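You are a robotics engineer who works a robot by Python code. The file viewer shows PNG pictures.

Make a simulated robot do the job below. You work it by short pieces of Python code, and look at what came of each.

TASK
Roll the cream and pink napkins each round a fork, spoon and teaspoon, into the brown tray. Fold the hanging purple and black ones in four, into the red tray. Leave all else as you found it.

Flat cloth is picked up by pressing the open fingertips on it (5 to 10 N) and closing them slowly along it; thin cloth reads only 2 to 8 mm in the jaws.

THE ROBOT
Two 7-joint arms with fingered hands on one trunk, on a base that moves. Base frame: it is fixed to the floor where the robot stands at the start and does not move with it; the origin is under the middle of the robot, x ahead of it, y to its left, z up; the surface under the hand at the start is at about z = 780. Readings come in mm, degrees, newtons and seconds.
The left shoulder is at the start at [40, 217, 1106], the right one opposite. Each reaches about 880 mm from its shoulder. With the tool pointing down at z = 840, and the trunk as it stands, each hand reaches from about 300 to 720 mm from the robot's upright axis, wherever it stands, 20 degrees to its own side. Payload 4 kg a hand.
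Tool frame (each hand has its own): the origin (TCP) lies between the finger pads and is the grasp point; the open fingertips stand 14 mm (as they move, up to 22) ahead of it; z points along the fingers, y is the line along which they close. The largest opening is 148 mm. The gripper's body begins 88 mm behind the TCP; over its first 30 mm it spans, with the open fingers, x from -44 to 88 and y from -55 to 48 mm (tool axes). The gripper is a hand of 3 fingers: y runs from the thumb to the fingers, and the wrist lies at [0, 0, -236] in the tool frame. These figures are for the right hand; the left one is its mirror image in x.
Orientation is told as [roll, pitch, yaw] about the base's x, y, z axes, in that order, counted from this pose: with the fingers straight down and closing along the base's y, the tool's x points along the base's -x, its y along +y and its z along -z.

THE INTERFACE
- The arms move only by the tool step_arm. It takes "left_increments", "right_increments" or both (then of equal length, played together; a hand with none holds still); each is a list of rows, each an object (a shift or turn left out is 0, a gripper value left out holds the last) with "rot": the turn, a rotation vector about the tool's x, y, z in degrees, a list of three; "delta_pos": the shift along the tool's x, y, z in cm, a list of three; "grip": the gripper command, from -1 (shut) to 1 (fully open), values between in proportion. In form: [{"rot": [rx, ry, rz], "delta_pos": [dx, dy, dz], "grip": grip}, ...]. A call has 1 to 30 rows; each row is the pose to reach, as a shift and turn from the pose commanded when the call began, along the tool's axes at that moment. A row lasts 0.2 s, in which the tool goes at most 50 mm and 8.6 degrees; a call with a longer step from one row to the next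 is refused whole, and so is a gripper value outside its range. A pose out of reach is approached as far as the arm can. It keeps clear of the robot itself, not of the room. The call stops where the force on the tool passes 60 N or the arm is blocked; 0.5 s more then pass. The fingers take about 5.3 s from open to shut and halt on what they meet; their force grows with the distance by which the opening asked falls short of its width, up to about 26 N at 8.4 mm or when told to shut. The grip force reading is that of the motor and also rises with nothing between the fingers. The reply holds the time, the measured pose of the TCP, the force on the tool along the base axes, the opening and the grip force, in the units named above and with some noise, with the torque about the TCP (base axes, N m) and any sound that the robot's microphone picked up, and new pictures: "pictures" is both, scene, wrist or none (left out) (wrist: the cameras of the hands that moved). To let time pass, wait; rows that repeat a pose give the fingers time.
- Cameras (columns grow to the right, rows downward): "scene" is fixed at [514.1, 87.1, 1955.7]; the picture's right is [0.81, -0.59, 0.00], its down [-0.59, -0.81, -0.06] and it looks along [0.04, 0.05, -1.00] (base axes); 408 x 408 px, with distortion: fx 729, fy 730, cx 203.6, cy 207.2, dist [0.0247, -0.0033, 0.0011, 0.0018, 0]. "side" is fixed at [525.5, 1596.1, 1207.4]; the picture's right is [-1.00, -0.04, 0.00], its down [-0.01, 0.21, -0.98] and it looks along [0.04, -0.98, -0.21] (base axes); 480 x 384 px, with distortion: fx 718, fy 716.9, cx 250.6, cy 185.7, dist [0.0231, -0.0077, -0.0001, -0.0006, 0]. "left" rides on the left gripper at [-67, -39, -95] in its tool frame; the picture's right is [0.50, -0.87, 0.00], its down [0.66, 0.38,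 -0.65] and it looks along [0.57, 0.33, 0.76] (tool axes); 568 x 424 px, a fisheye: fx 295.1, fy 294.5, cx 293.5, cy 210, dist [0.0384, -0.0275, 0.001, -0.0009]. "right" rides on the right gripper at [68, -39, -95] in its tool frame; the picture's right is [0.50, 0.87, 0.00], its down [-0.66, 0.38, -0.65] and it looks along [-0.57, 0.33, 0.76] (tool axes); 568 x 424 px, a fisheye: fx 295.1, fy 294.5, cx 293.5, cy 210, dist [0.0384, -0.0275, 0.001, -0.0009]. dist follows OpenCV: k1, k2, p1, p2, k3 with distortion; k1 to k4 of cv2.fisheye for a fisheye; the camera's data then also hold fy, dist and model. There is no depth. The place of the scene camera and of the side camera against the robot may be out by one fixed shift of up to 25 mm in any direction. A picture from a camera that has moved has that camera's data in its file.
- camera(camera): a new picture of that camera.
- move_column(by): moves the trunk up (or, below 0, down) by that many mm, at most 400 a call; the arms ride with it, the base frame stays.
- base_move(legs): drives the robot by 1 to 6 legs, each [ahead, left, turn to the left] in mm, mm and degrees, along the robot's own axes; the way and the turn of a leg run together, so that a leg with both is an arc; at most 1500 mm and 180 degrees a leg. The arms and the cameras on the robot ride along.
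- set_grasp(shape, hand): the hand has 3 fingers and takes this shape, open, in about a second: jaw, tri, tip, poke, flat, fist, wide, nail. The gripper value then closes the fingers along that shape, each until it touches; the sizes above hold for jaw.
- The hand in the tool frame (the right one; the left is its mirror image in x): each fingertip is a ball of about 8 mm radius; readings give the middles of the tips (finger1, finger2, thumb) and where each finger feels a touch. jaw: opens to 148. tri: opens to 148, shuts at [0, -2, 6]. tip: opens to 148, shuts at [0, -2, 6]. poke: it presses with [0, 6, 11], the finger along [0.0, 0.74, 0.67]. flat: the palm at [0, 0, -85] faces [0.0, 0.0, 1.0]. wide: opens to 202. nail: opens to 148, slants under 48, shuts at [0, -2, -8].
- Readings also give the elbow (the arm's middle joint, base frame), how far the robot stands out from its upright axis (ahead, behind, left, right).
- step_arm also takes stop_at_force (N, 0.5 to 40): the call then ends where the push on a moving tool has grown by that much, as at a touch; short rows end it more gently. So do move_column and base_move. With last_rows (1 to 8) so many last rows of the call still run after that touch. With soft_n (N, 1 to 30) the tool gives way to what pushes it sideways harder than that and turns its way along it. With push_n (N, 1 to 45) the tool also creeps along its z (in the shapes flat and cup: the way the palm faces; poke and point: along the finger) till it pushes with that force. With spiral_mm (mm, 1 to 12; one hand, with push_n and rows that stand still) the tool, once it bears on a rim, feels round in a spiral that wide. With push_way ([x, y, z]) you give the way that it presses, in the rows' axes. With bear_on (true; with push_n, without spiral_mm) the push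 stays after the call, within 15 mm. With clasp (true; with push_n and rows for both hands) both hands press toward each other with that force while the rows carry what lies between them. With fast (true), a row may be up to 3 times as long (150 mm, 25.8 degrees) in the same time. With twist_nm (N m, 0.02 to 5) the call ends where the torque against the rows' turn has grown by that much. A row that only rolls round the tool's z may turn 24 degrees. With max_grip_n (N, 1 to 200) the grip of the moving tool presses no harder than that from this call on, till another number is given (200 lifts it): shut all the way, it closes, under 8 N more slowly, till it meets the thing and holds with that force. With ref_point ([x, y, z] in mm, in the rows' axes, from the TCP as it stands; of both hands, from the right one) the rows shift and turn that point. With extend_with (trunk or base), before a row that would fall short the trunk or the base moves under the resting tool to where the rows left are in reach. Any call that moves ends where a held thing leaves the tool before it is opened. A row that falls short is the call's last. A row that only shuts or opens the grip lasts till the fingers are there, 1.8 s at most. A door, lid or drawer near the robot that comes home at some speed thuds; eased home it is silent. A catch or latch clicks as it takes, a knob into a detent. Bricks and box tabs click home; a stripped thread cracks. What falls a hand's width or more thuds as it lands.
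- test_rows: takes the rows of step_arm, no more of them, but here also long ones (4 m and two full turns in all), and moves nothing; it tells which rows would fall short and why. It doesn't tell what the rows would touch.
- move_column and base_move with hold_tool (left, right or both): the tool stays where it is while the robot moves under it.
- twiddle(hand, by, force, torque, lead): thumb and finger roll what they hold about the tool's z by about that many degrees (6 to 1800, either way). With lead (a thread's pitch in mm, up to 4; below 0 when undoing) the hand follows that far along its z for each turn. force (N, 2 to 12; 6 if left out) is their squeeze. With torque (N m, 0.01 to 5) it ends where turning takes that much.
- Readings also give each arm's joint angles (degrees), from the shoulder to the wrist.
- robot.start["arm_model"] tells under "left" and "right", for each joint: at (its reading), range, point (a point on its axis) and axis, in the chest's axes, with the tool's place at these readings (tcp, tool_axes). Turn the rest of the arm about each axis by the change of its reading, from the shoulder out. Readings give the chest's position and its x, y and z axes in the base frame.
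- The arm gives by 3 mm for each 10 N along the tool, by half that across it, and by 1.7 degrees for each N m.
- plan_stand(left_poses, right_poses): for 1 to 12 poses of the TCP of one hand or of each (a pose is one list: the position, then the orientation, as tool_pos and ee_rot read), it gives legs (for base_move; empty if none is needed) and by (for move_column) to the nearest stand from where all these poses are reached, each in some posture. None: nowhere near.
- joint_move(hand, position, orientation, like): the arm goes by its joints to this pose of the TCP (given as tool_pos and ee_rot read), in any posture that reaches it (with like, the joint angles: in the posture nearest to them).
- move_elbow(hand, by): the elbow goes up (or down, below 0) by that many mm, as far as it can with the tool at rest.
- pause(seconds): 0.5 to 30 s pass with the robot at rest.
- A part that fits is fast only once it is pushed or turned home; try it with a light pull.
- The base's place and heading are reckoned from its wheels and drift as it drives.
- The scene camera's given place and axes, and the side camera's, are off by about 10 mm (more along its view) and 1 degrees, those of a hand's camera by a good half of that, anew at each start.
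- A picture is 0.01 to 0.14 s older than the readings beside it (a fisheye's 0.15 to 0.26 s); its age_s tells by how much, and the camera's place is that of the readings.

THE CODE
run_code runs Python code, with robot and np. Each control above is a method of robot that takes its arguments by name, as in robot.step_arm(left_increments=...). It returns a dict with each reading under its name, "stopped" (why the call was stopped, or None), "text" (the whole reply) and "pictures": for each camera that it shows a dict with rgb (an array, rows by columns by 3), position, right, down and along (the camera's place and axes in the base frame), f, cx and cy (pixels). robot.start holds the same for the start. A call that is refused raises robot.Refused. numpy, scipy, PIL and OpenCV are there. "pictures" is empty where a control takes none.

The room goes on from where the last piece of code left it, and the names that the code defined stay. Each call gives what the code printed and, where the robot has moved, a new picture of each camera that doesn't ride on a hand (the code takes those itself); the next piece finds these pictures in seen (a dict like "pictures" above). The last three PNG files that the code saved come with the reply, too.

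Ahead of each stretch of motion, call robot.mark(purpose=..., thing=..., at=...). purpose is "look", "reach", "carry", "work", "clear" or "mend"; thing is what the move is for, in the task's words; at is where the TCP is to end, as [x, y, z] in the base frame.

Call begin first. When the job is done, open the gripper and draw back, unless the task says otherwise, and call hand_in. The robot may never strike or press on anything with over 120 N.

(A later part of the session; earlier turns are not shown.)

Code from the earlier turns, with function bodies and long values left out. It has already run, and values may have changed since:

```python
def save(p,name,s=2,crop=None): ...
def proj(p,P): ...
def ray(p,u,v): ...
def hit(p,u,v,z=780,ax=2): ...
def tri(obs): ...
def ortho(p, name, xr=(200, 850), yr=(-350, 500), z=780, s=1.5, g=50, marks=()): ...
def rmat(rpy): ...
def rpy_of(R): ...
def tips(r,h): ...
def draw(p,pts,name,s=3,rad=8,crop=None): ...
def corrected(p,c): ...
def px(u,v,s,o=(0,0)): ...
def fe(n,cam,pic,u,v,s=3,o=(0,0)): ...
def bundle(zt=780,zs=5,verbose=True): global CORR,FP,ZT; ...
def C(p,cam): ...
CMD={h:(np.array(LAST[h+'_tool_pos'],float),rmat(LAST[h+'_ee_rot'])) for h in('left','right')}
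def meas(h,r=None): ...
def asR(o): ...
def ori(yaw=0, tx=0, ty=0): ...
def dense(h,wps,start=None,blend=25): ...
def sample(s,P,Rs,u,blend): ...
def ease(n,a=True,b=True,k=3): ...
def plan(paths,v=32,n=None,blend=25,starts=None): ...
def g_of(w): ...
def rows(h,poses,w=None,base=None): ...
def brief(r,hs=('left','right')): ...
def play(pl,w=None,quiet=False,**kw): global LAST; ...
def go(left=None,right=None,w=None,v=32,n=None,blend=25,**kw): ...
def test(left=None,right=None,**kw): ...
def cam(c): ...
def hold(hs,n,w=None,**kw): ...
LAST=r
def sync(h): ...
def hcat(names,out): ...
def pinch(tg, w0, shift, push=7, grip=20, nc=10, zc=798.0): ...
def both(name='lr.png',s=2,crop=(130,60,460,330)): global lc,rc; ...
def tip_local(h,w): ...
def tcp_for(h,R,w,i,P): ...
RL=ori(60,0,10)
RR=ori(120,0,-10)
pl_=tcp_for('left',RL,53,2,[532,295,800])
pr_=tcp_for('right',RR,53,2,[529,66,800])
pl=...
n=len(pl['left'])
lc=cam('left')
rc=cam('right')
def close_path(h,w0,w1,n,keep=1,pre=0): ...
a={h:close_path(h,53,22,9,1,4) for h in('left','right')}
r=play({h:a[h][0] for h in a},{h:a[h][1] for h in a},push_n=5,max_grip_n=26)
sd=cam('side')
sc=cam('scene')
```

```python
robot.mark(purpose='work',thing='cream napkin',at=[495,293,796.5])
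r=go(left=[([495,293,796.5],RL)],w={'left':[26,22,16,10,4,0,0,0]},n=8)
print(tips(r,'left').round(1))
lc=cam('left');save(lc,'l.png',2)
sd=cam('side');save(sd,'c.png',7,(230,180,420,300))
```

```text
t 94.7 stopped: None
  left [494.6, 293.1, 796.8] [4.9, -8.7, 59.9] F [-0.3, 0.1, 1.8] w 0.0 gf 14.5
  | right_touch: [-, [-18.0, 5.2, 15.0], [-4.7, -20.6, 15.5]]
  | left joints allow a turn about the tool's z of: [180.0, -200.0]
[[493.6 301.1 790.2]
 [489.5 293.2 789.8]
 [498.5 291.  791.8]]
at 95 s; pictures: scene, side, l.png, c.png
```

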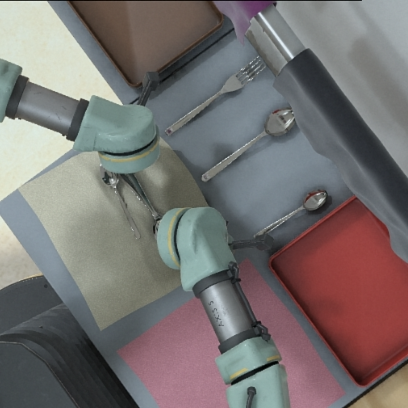

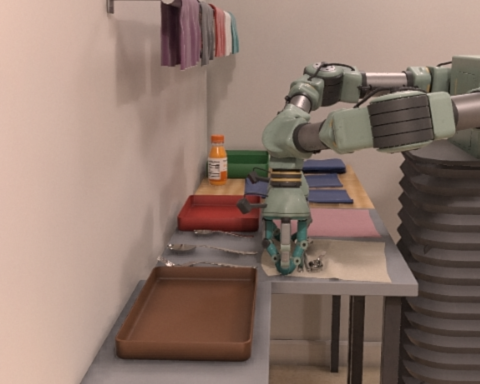

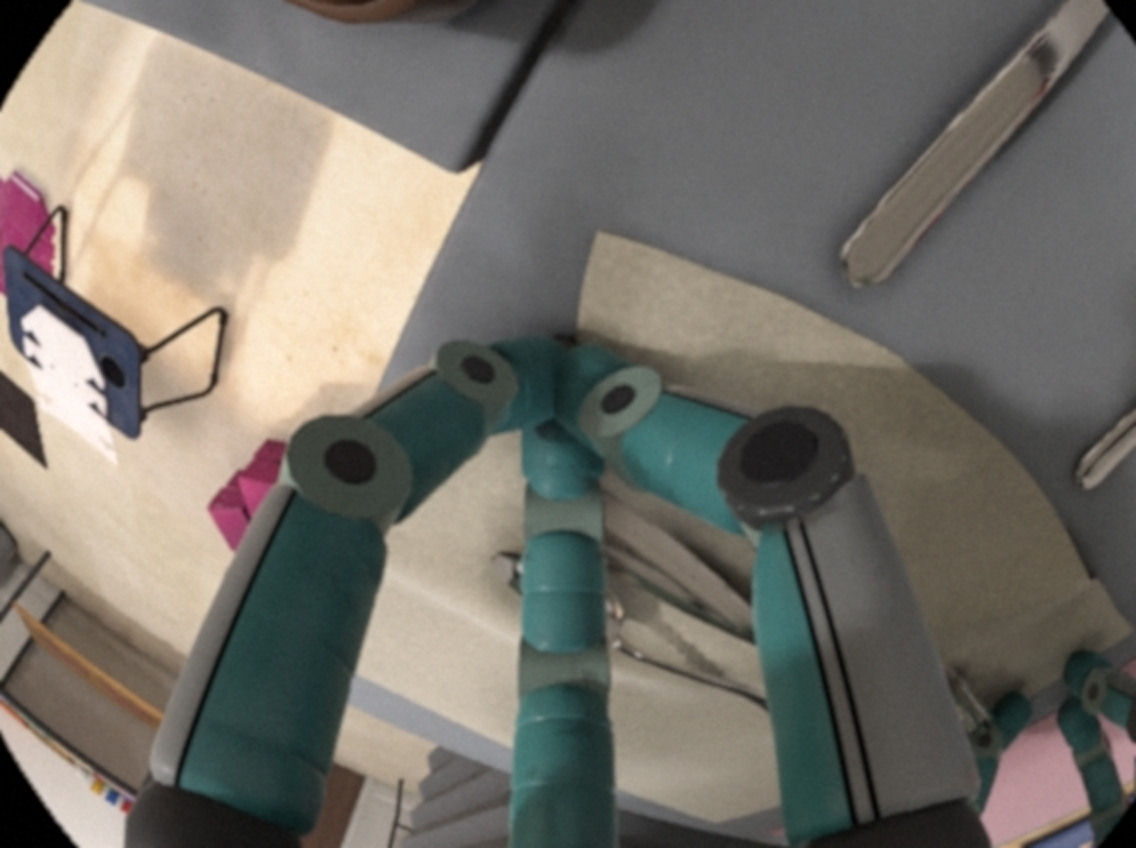

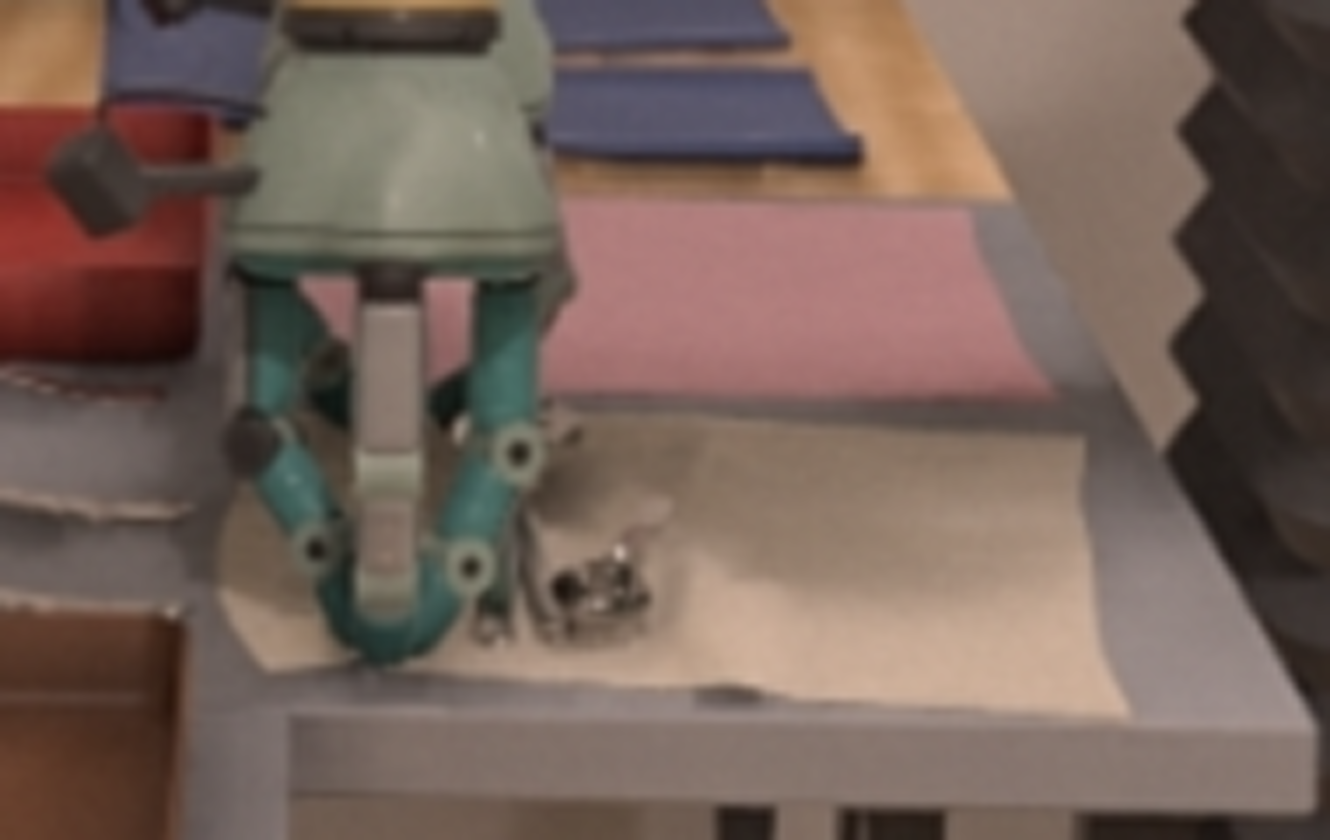

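```python
robot.mark(purpose='work',thing='cream napkin',at=[492,293,818])
pr_=tcp_for('right',RR,56,2,[528,66,798])
pl=plan({'left':[([494,293,806],RL),([492,293,818],RL)],'right':[([488,56,806],RR),(pr_,RR)]},n=9,blend=5)
r=play(pl,w={'left':0,'right':[22,22,22,56,56,56,56,56,56]})
print(tips(r,'left').round(1))
both()
sd=cam('side');save(sd,'c.png',7,(230,180,420,300))
```

```text
t 97.5 stopped: None
  left [492.2, 292.4, 817.7] [4.9, -8.7, 59.8] F [-0.1, 0.2, -0.3] w 0.0 gf 2.9
  right [497.3, 49.3, 805.5] [5.1, 8.6, 120.4] F [-0.1, 1.0, 1.0] w 56.4 gf 0.1
  | left joints allow a turn about the tool's z of: [180.0, -200.0]
  | right joints allow a turn about the tool's z of: [180.0, -190.0]
[[491.  302.  811.6]
 [485.  290.5 809.9]
 [498.2 291.  811.7]]
at 97 s; pictures: scene, side, lr.png, c.png
```

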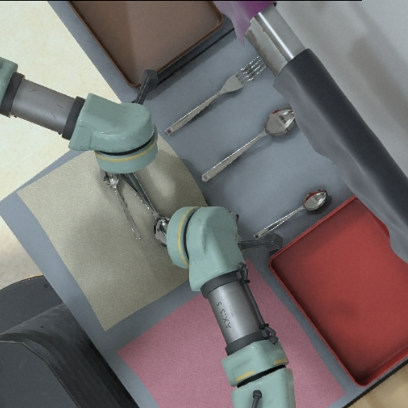

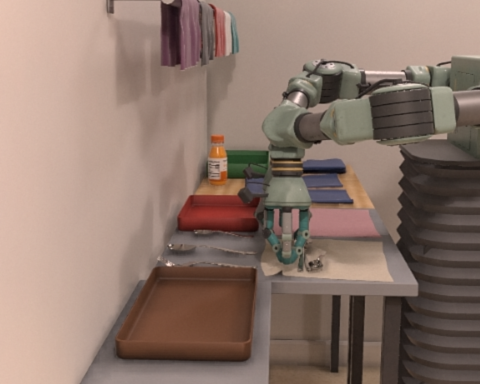

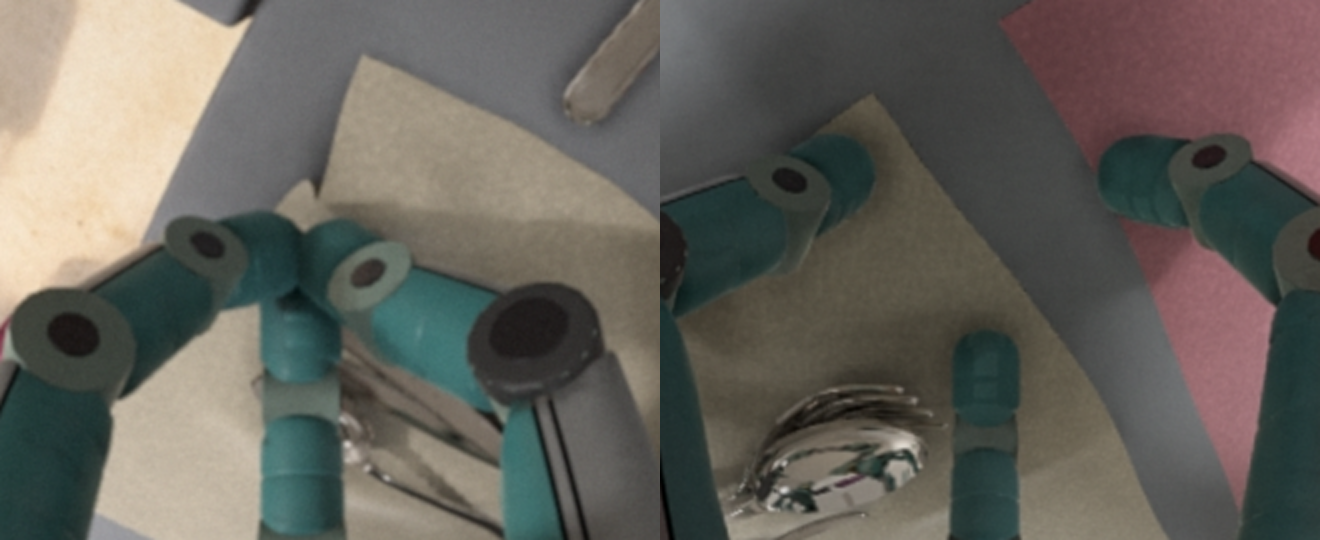

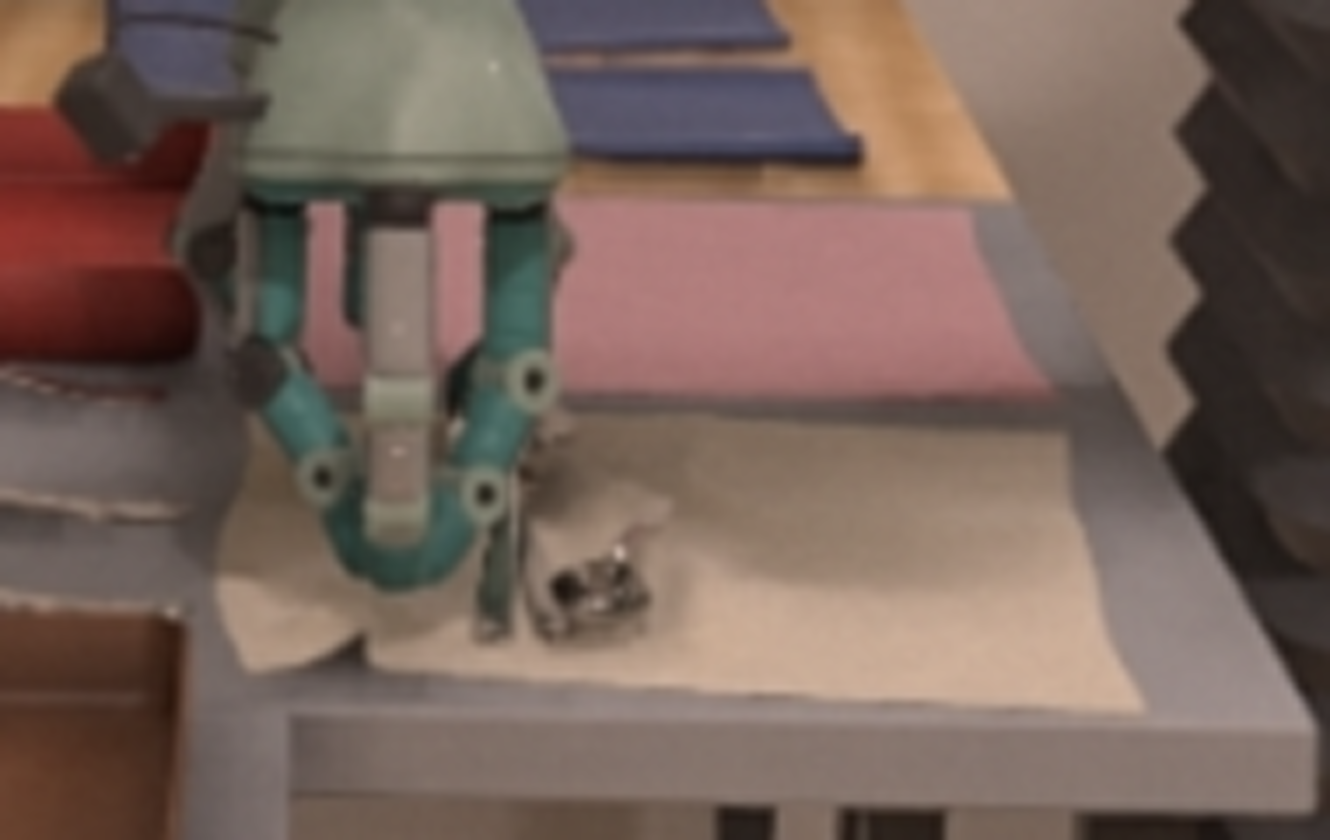

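```python
ortho(lc,'o1.png',xr=(410,570),yr=(200,340),s=5,g=10,z=783,marks=tips(r,'left'));ortho(rc,'o2.png',xr=(410,570),yr=(0,140),s=5,g=10,z=783,marks=tips(r,'right'))
hcat(['o1.png','o2.png'],'o.png')
def avg(c,n=6):
    ps=[robot.camera(camera=c)['pictures'][c] for _ in range(n)]
    p=dict(ps[0]);p['rgb']=np.mean([q['rgb'] for q in ps],0).round().astype(np.uint8);return C(p,c)
sd=avg('side');save(sd,'c.png',14,(250,230,340,290))
sc=avg('scene');ortho(sc,'o3.png',xr=(240,580),yr=(0,360),s=3,g=20,z=782)
```

```text
at 97 s; pictures: o.png, c.png, o3.png
```

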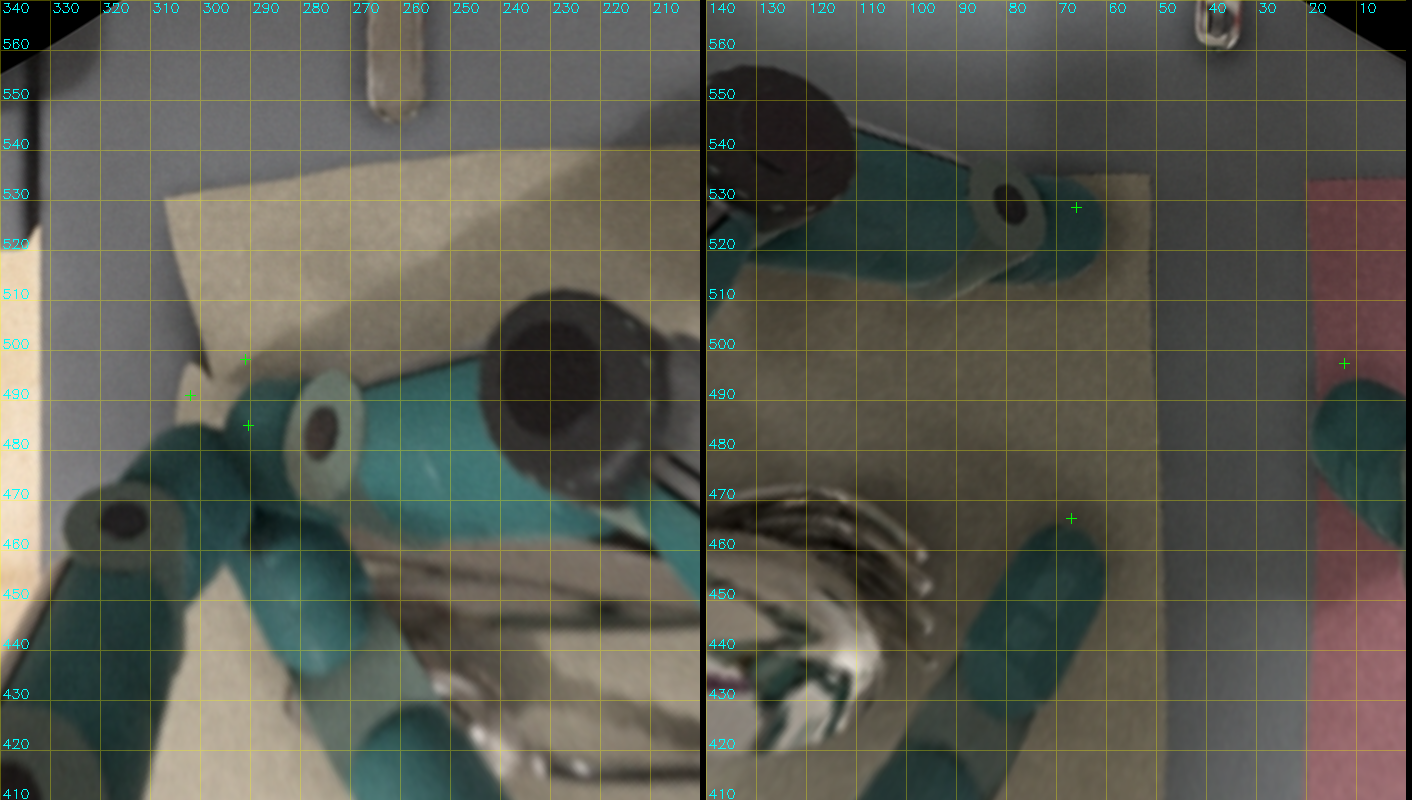

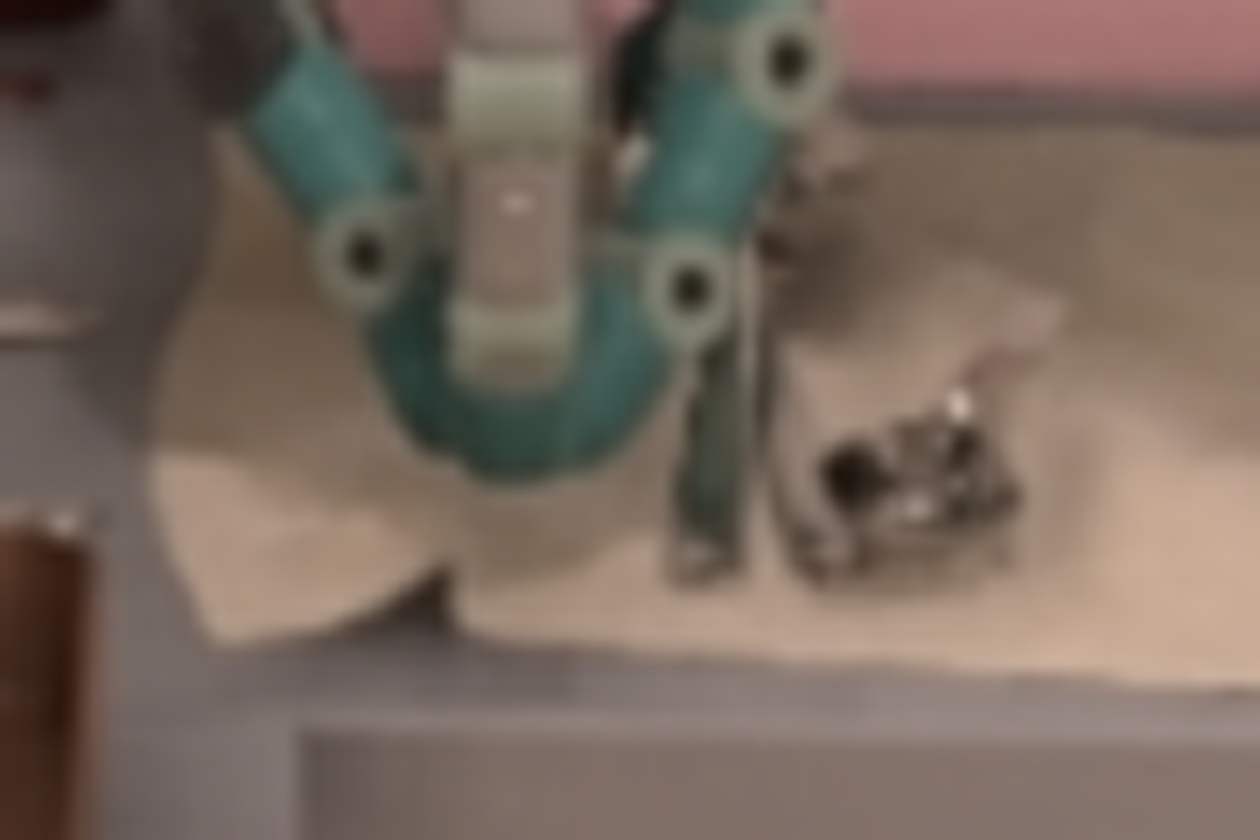

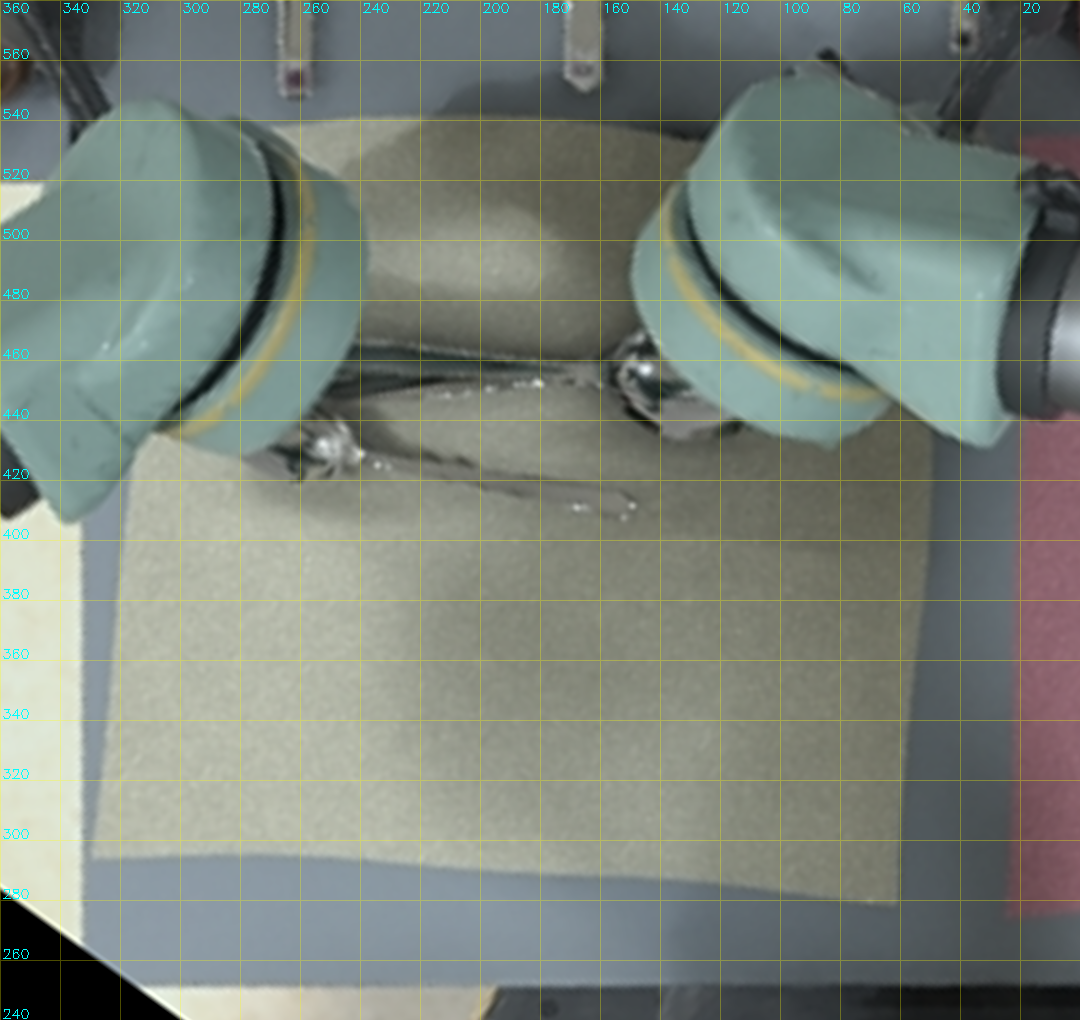

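```python
pl_=tcp_for('left',RL,50,2,[527,293,792.5])
robot.mark(purpose='mend',thing='cream napkin',at=pl_.tolist())
r=go(left=[(pl_+[0,0,14],RL),(pl_,RL)],w={'left':50},n=9,blend=5,quiet=True)
print(tips(r,'left').round(1))
a=close_path('left',50,0,12,[1,2],3)
ps=[(p+np.array([0,-5,0])*max(0,i-3)/11,R) for i,(p,R) in enumerate(a[0])]
r=play({'left':ps+[ps[-1]]*2},{'left':a[1]+[0,0]},push_n=5)
print(tips(r,'left').round(1))
both()
sd=avg('side');save(sd,'c.png',12,(250,210,350,290))
```

```text
[[499.3 342.  802. ]
 [471.2 292.3 792.3]
 [527.1 292.8 793. ]]
t 101.2 stopped: stopped in row 6 (left hand): the held thing left the tool; the commanded pose is now the measured one
  left [498.5, 307.9, 795.5] [4.9, -8.7, 59.8] F [-0.1, -0.3, 0.4] w 18.5 gf 20.3
  | left joints allow a turn about the tool's z of: [170.0, -200.0]
  | stopped in row 6 (left hand): the held thing left the tool; the commanded pose is now the measured one
[[500.3 313.8 797.5]
 [493.4 304.  795.5]
 [508.3 302.5 793.2]]
at 102 s; pictures: scene, side, lr.png, c.png
```

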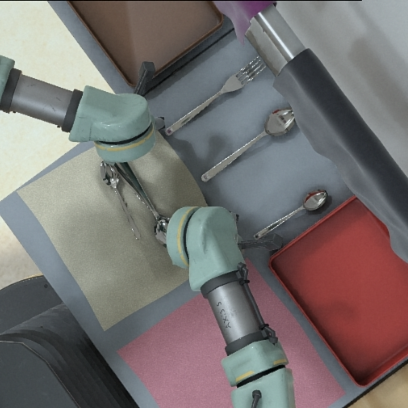

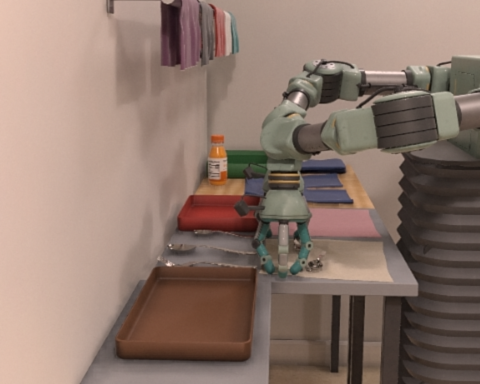

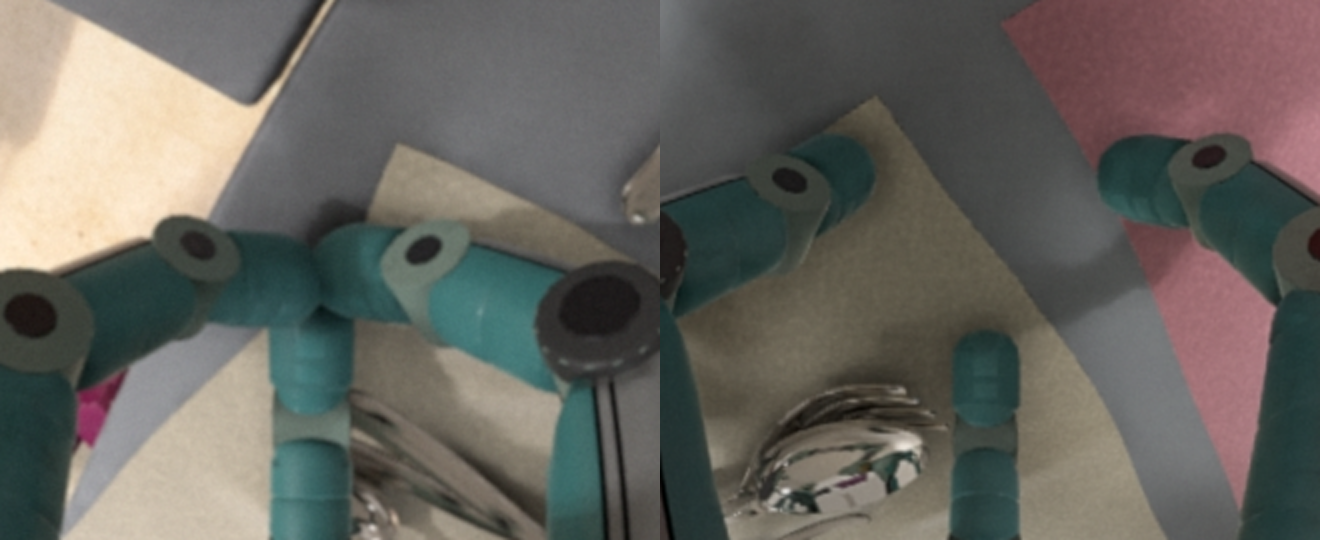

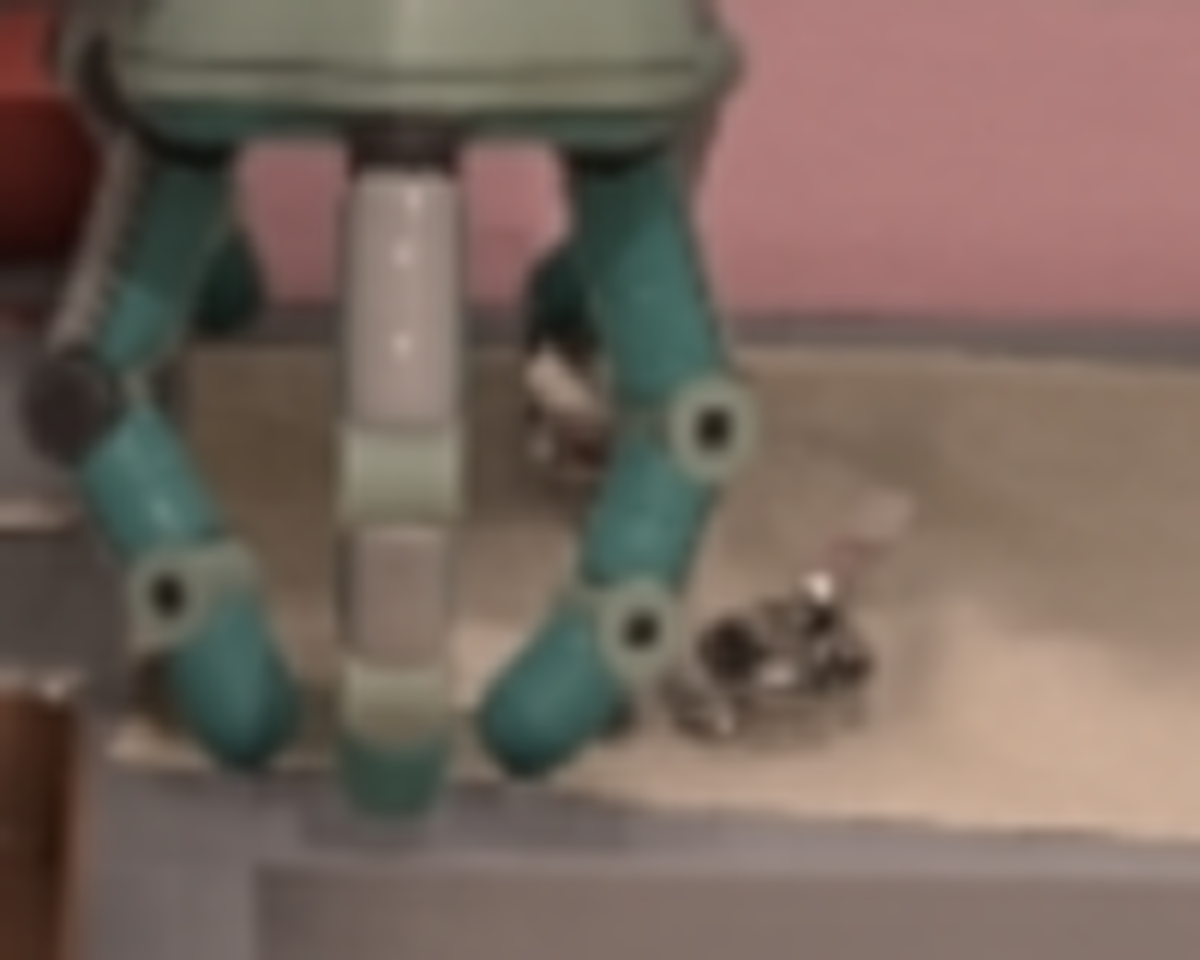

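```python
def now():
    global LAST
    q=robot.camera(camera='left')
    if 'left_tool_pos' in q: LAST=q
    return q
q=now();print(q['text'])
both()
ortho(lc,'o1.png',xr=(410,570),yr=(200,340),s=5,g=10,z=783)
sd=avg('side');save(sd,'c.png',12,(250,210,350,290))
```

```text
taken
at 102 s; pictures: lr.png, o1.png, c.png
```

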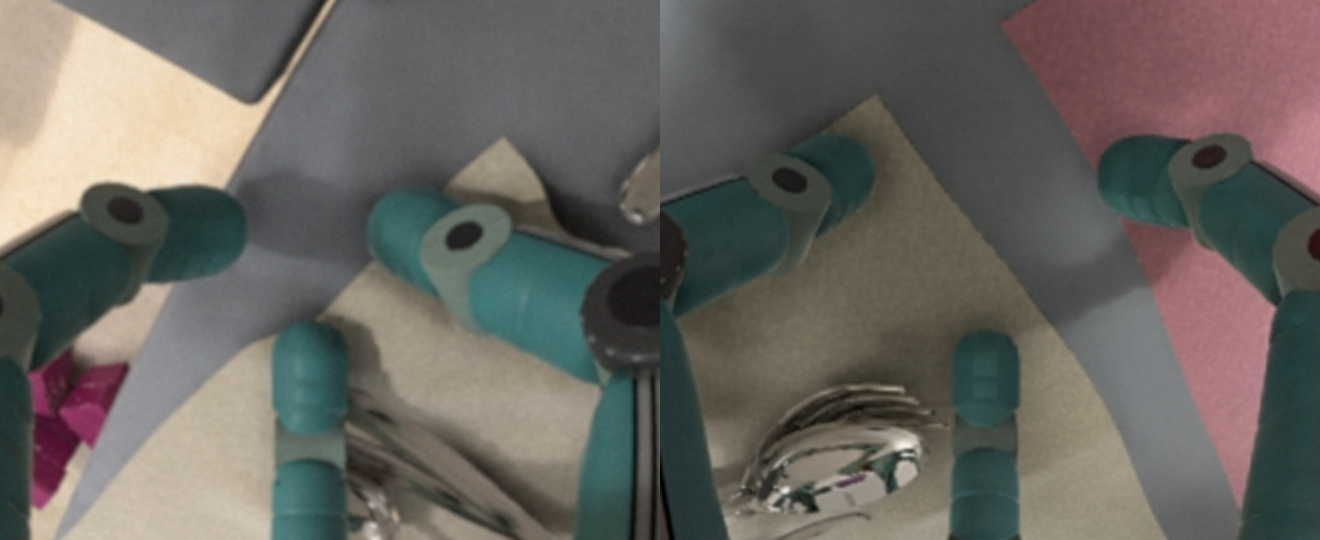

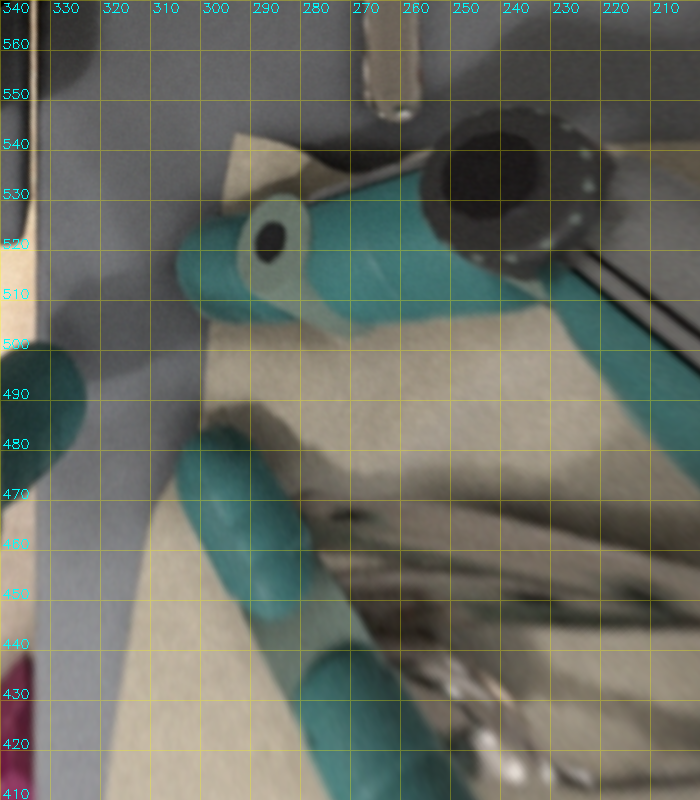

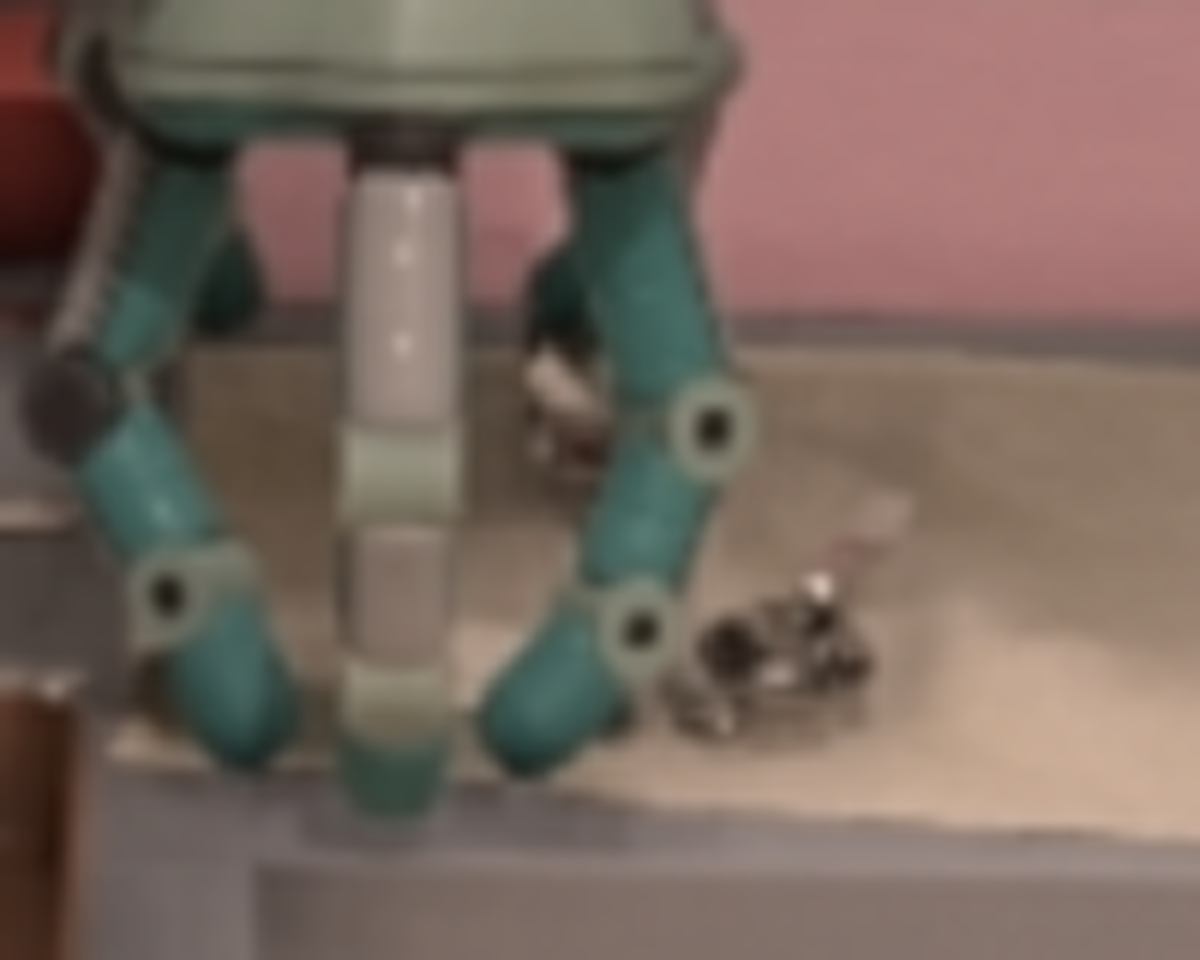

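```python
RL2=ori(60,0,-22);RR2=ori(120,0,22)
pl_=tcp_for('left',RL2,40,0,[538,288.5,796]);pr_=tcp_for('right',RR2,40,0,[530.5,56,796])
print(pl_,pr_)
robot.mark(purpose='mend',thing='cream napkin',at=pl_.tolist())
L=[(CMD['left'][0]+[0,0,16],RL),(pl_+[0,0,8],RL2),(pl_,RL2)];Rr=[(CMD['right'][0]+[0,0,8],RR),(pr_+[0,0,8],RR2),(pr_,RR2)]
t=test(left=L,right=Rr)
assert t.startswith('every')
pl=plan({'left':L,'right':Rr},v=24,blend=8);n=len(pl['left'])
r=play(pl,w={'left':[None,None]+[40]*(n-2),'right':40})
print(tips(r,'left').round(1),tips(r,'right').round(1))
both()
ortho(lc,'o1.png',xr=(440,570),yr=(200,340),s=5,g=10,z=782,marks=tips(r,'left'));ortho(rc,'o2.png',xr=(440,570),yr=(0,140),s=5,g=10,z=782,marks=tips(r,'right'))
hcat(['o1.png','o2.png'],'o.png');both()
```

```text
[538.00035184 265.06521182 811.93947748] [530.50035184  79.43478818 811.93947748]
every row is in reach
left fingertips at the last pose, as now bent (base frame): [[538.0, 287.0, 797.0], [517.0, 252.0, 812.0], [560.0, 252.0, 812.0]]
right fingertips at the last pose, as now bent (base frame): [[531.0, 48.0, 791.0], [499.0, 99.0, 811.0], [562.0, 98.0, 811.0]]
t 104.8 stopped: None
  left [538.1, 264.7, 811.9] [-11.5, 18.8, 58.1] F [0.1, 0.5, 0.7] w 40.6 gf 0.0
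  right [530.9, 79.0, 810.3] [-11.4, -19.0, 122.0] F [1.8, -0.1, 0.0] w 39.0 gf 0.0
  | left joints allow a turn about the tool's z of: [140.0, -200.0]
  | right joints allow a turn about the tool's z of: [180.0, -190.0]
[[538.3 287.7 796.1]
 [514.2 249.9 811.2]
 [563.1 249.8 811.2]] [[530.3  56.  794.3]
 [507.4  93.8 810.5]
 [555.9  93.6 810.3]]
at 105 s; pictures: scene, side, o2.png, o.png, lr.png
```

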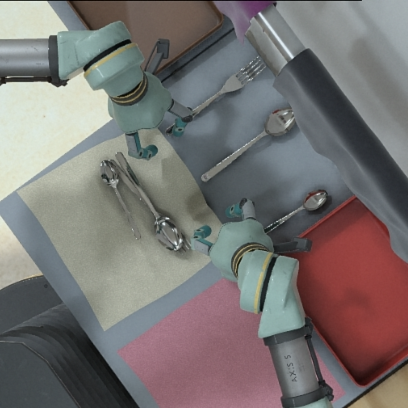

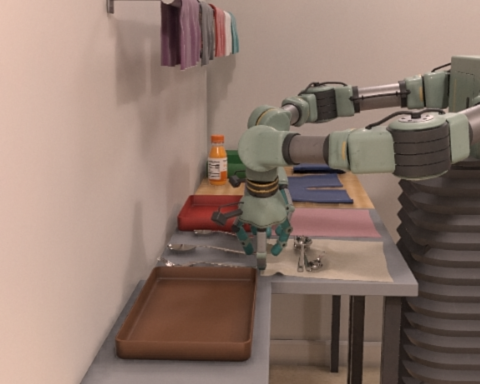

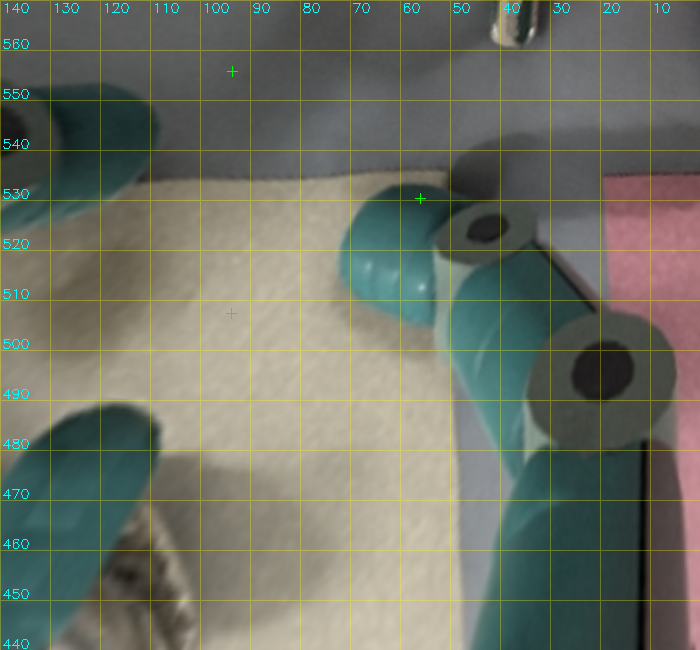

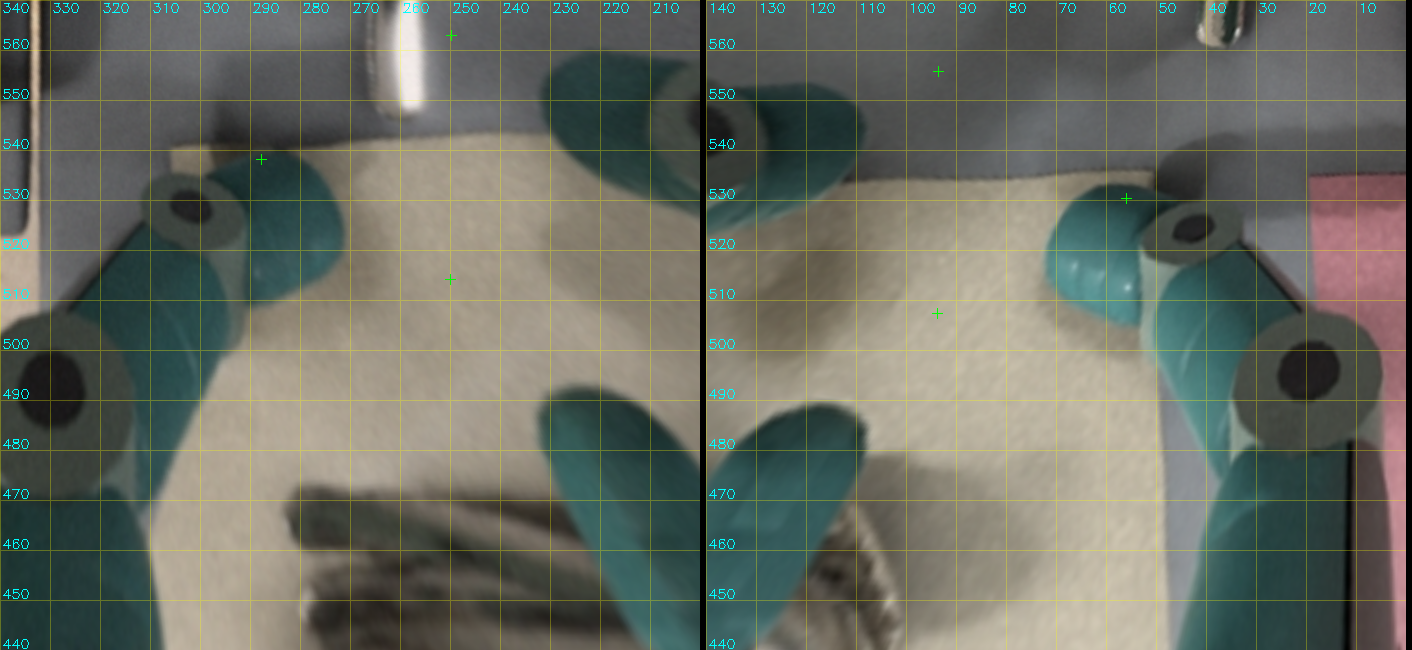

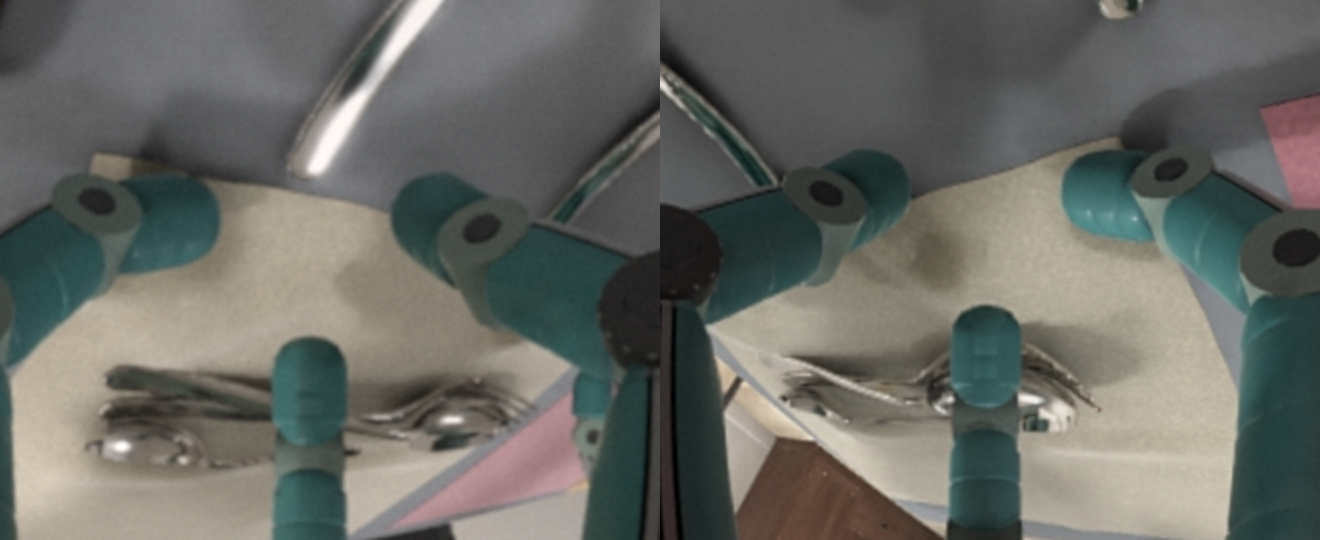

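```python
pl_=tcp_for('left',RL2,40,0,[534,299,790.5]);pr_=tcp_for('right',RR2,40,0,[529,58,790.5])
robot.mark(purpose='work',thing='cream napkin',at=(pl_+[-5,-35,0]).tolist())
r=go(left=[(pl_+[0,0,4],RL2),(pl_,RL2)],right=[(pr_+[0,0,4],RR2),(pr_,RR2)],n=4,blend=3,quiet=True)
def slide(ds,n,pre=2,**kw):
    pl={h:[CMD[h]]*pre+[(CMD[h][0]+np.array(d,float)*(i+1)/n,CMD[h][1]) for i in range(n)] for h,d in ds.items()}
    return play(pl,**kw)
r=slide({'left':[-5,-35,0],'right':[-5,35,0]},10,push_n=3)
print(tips(r,'left').round(1),tips(r,'right').round(1))
both()
sd=avg('side');save(sd,'c.png',12,(230,210,350,290))
sc=avg('scene');ortho(sc,'o3.png',xr=(240,580),yr=(0,360),s=3,g=20,z=782)
```

```text
t 108.9 stopped: None
  left [529.3, 241.1, 806.1] [-11.4, 18.9, 58.2] F [0.4, 0.7, 0.5] w 39.8 gf 0.1
  right [524.1, 116.0, 805.2] [-11.3, -19.0, 122.0] F [1.4, -0.3, -0.5] w 38.7 gf 0.0
  | left joints allow a turn about the tool's z of: [150.0, -220.0]
  | right joints allow a turn about the tool's z of: [180.0, -190.0]
[[530.8 266.  790.1]
 [505.4 226.3 805.5]
 [554.3 226.2 805.3]] [[524.   92.3 788. ]
 [500.6 130.8 805.4]
 [549.1 130.6 805.2]]
at 109 s; pictures: scene, side, lr.png, c.png, o3.png
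```

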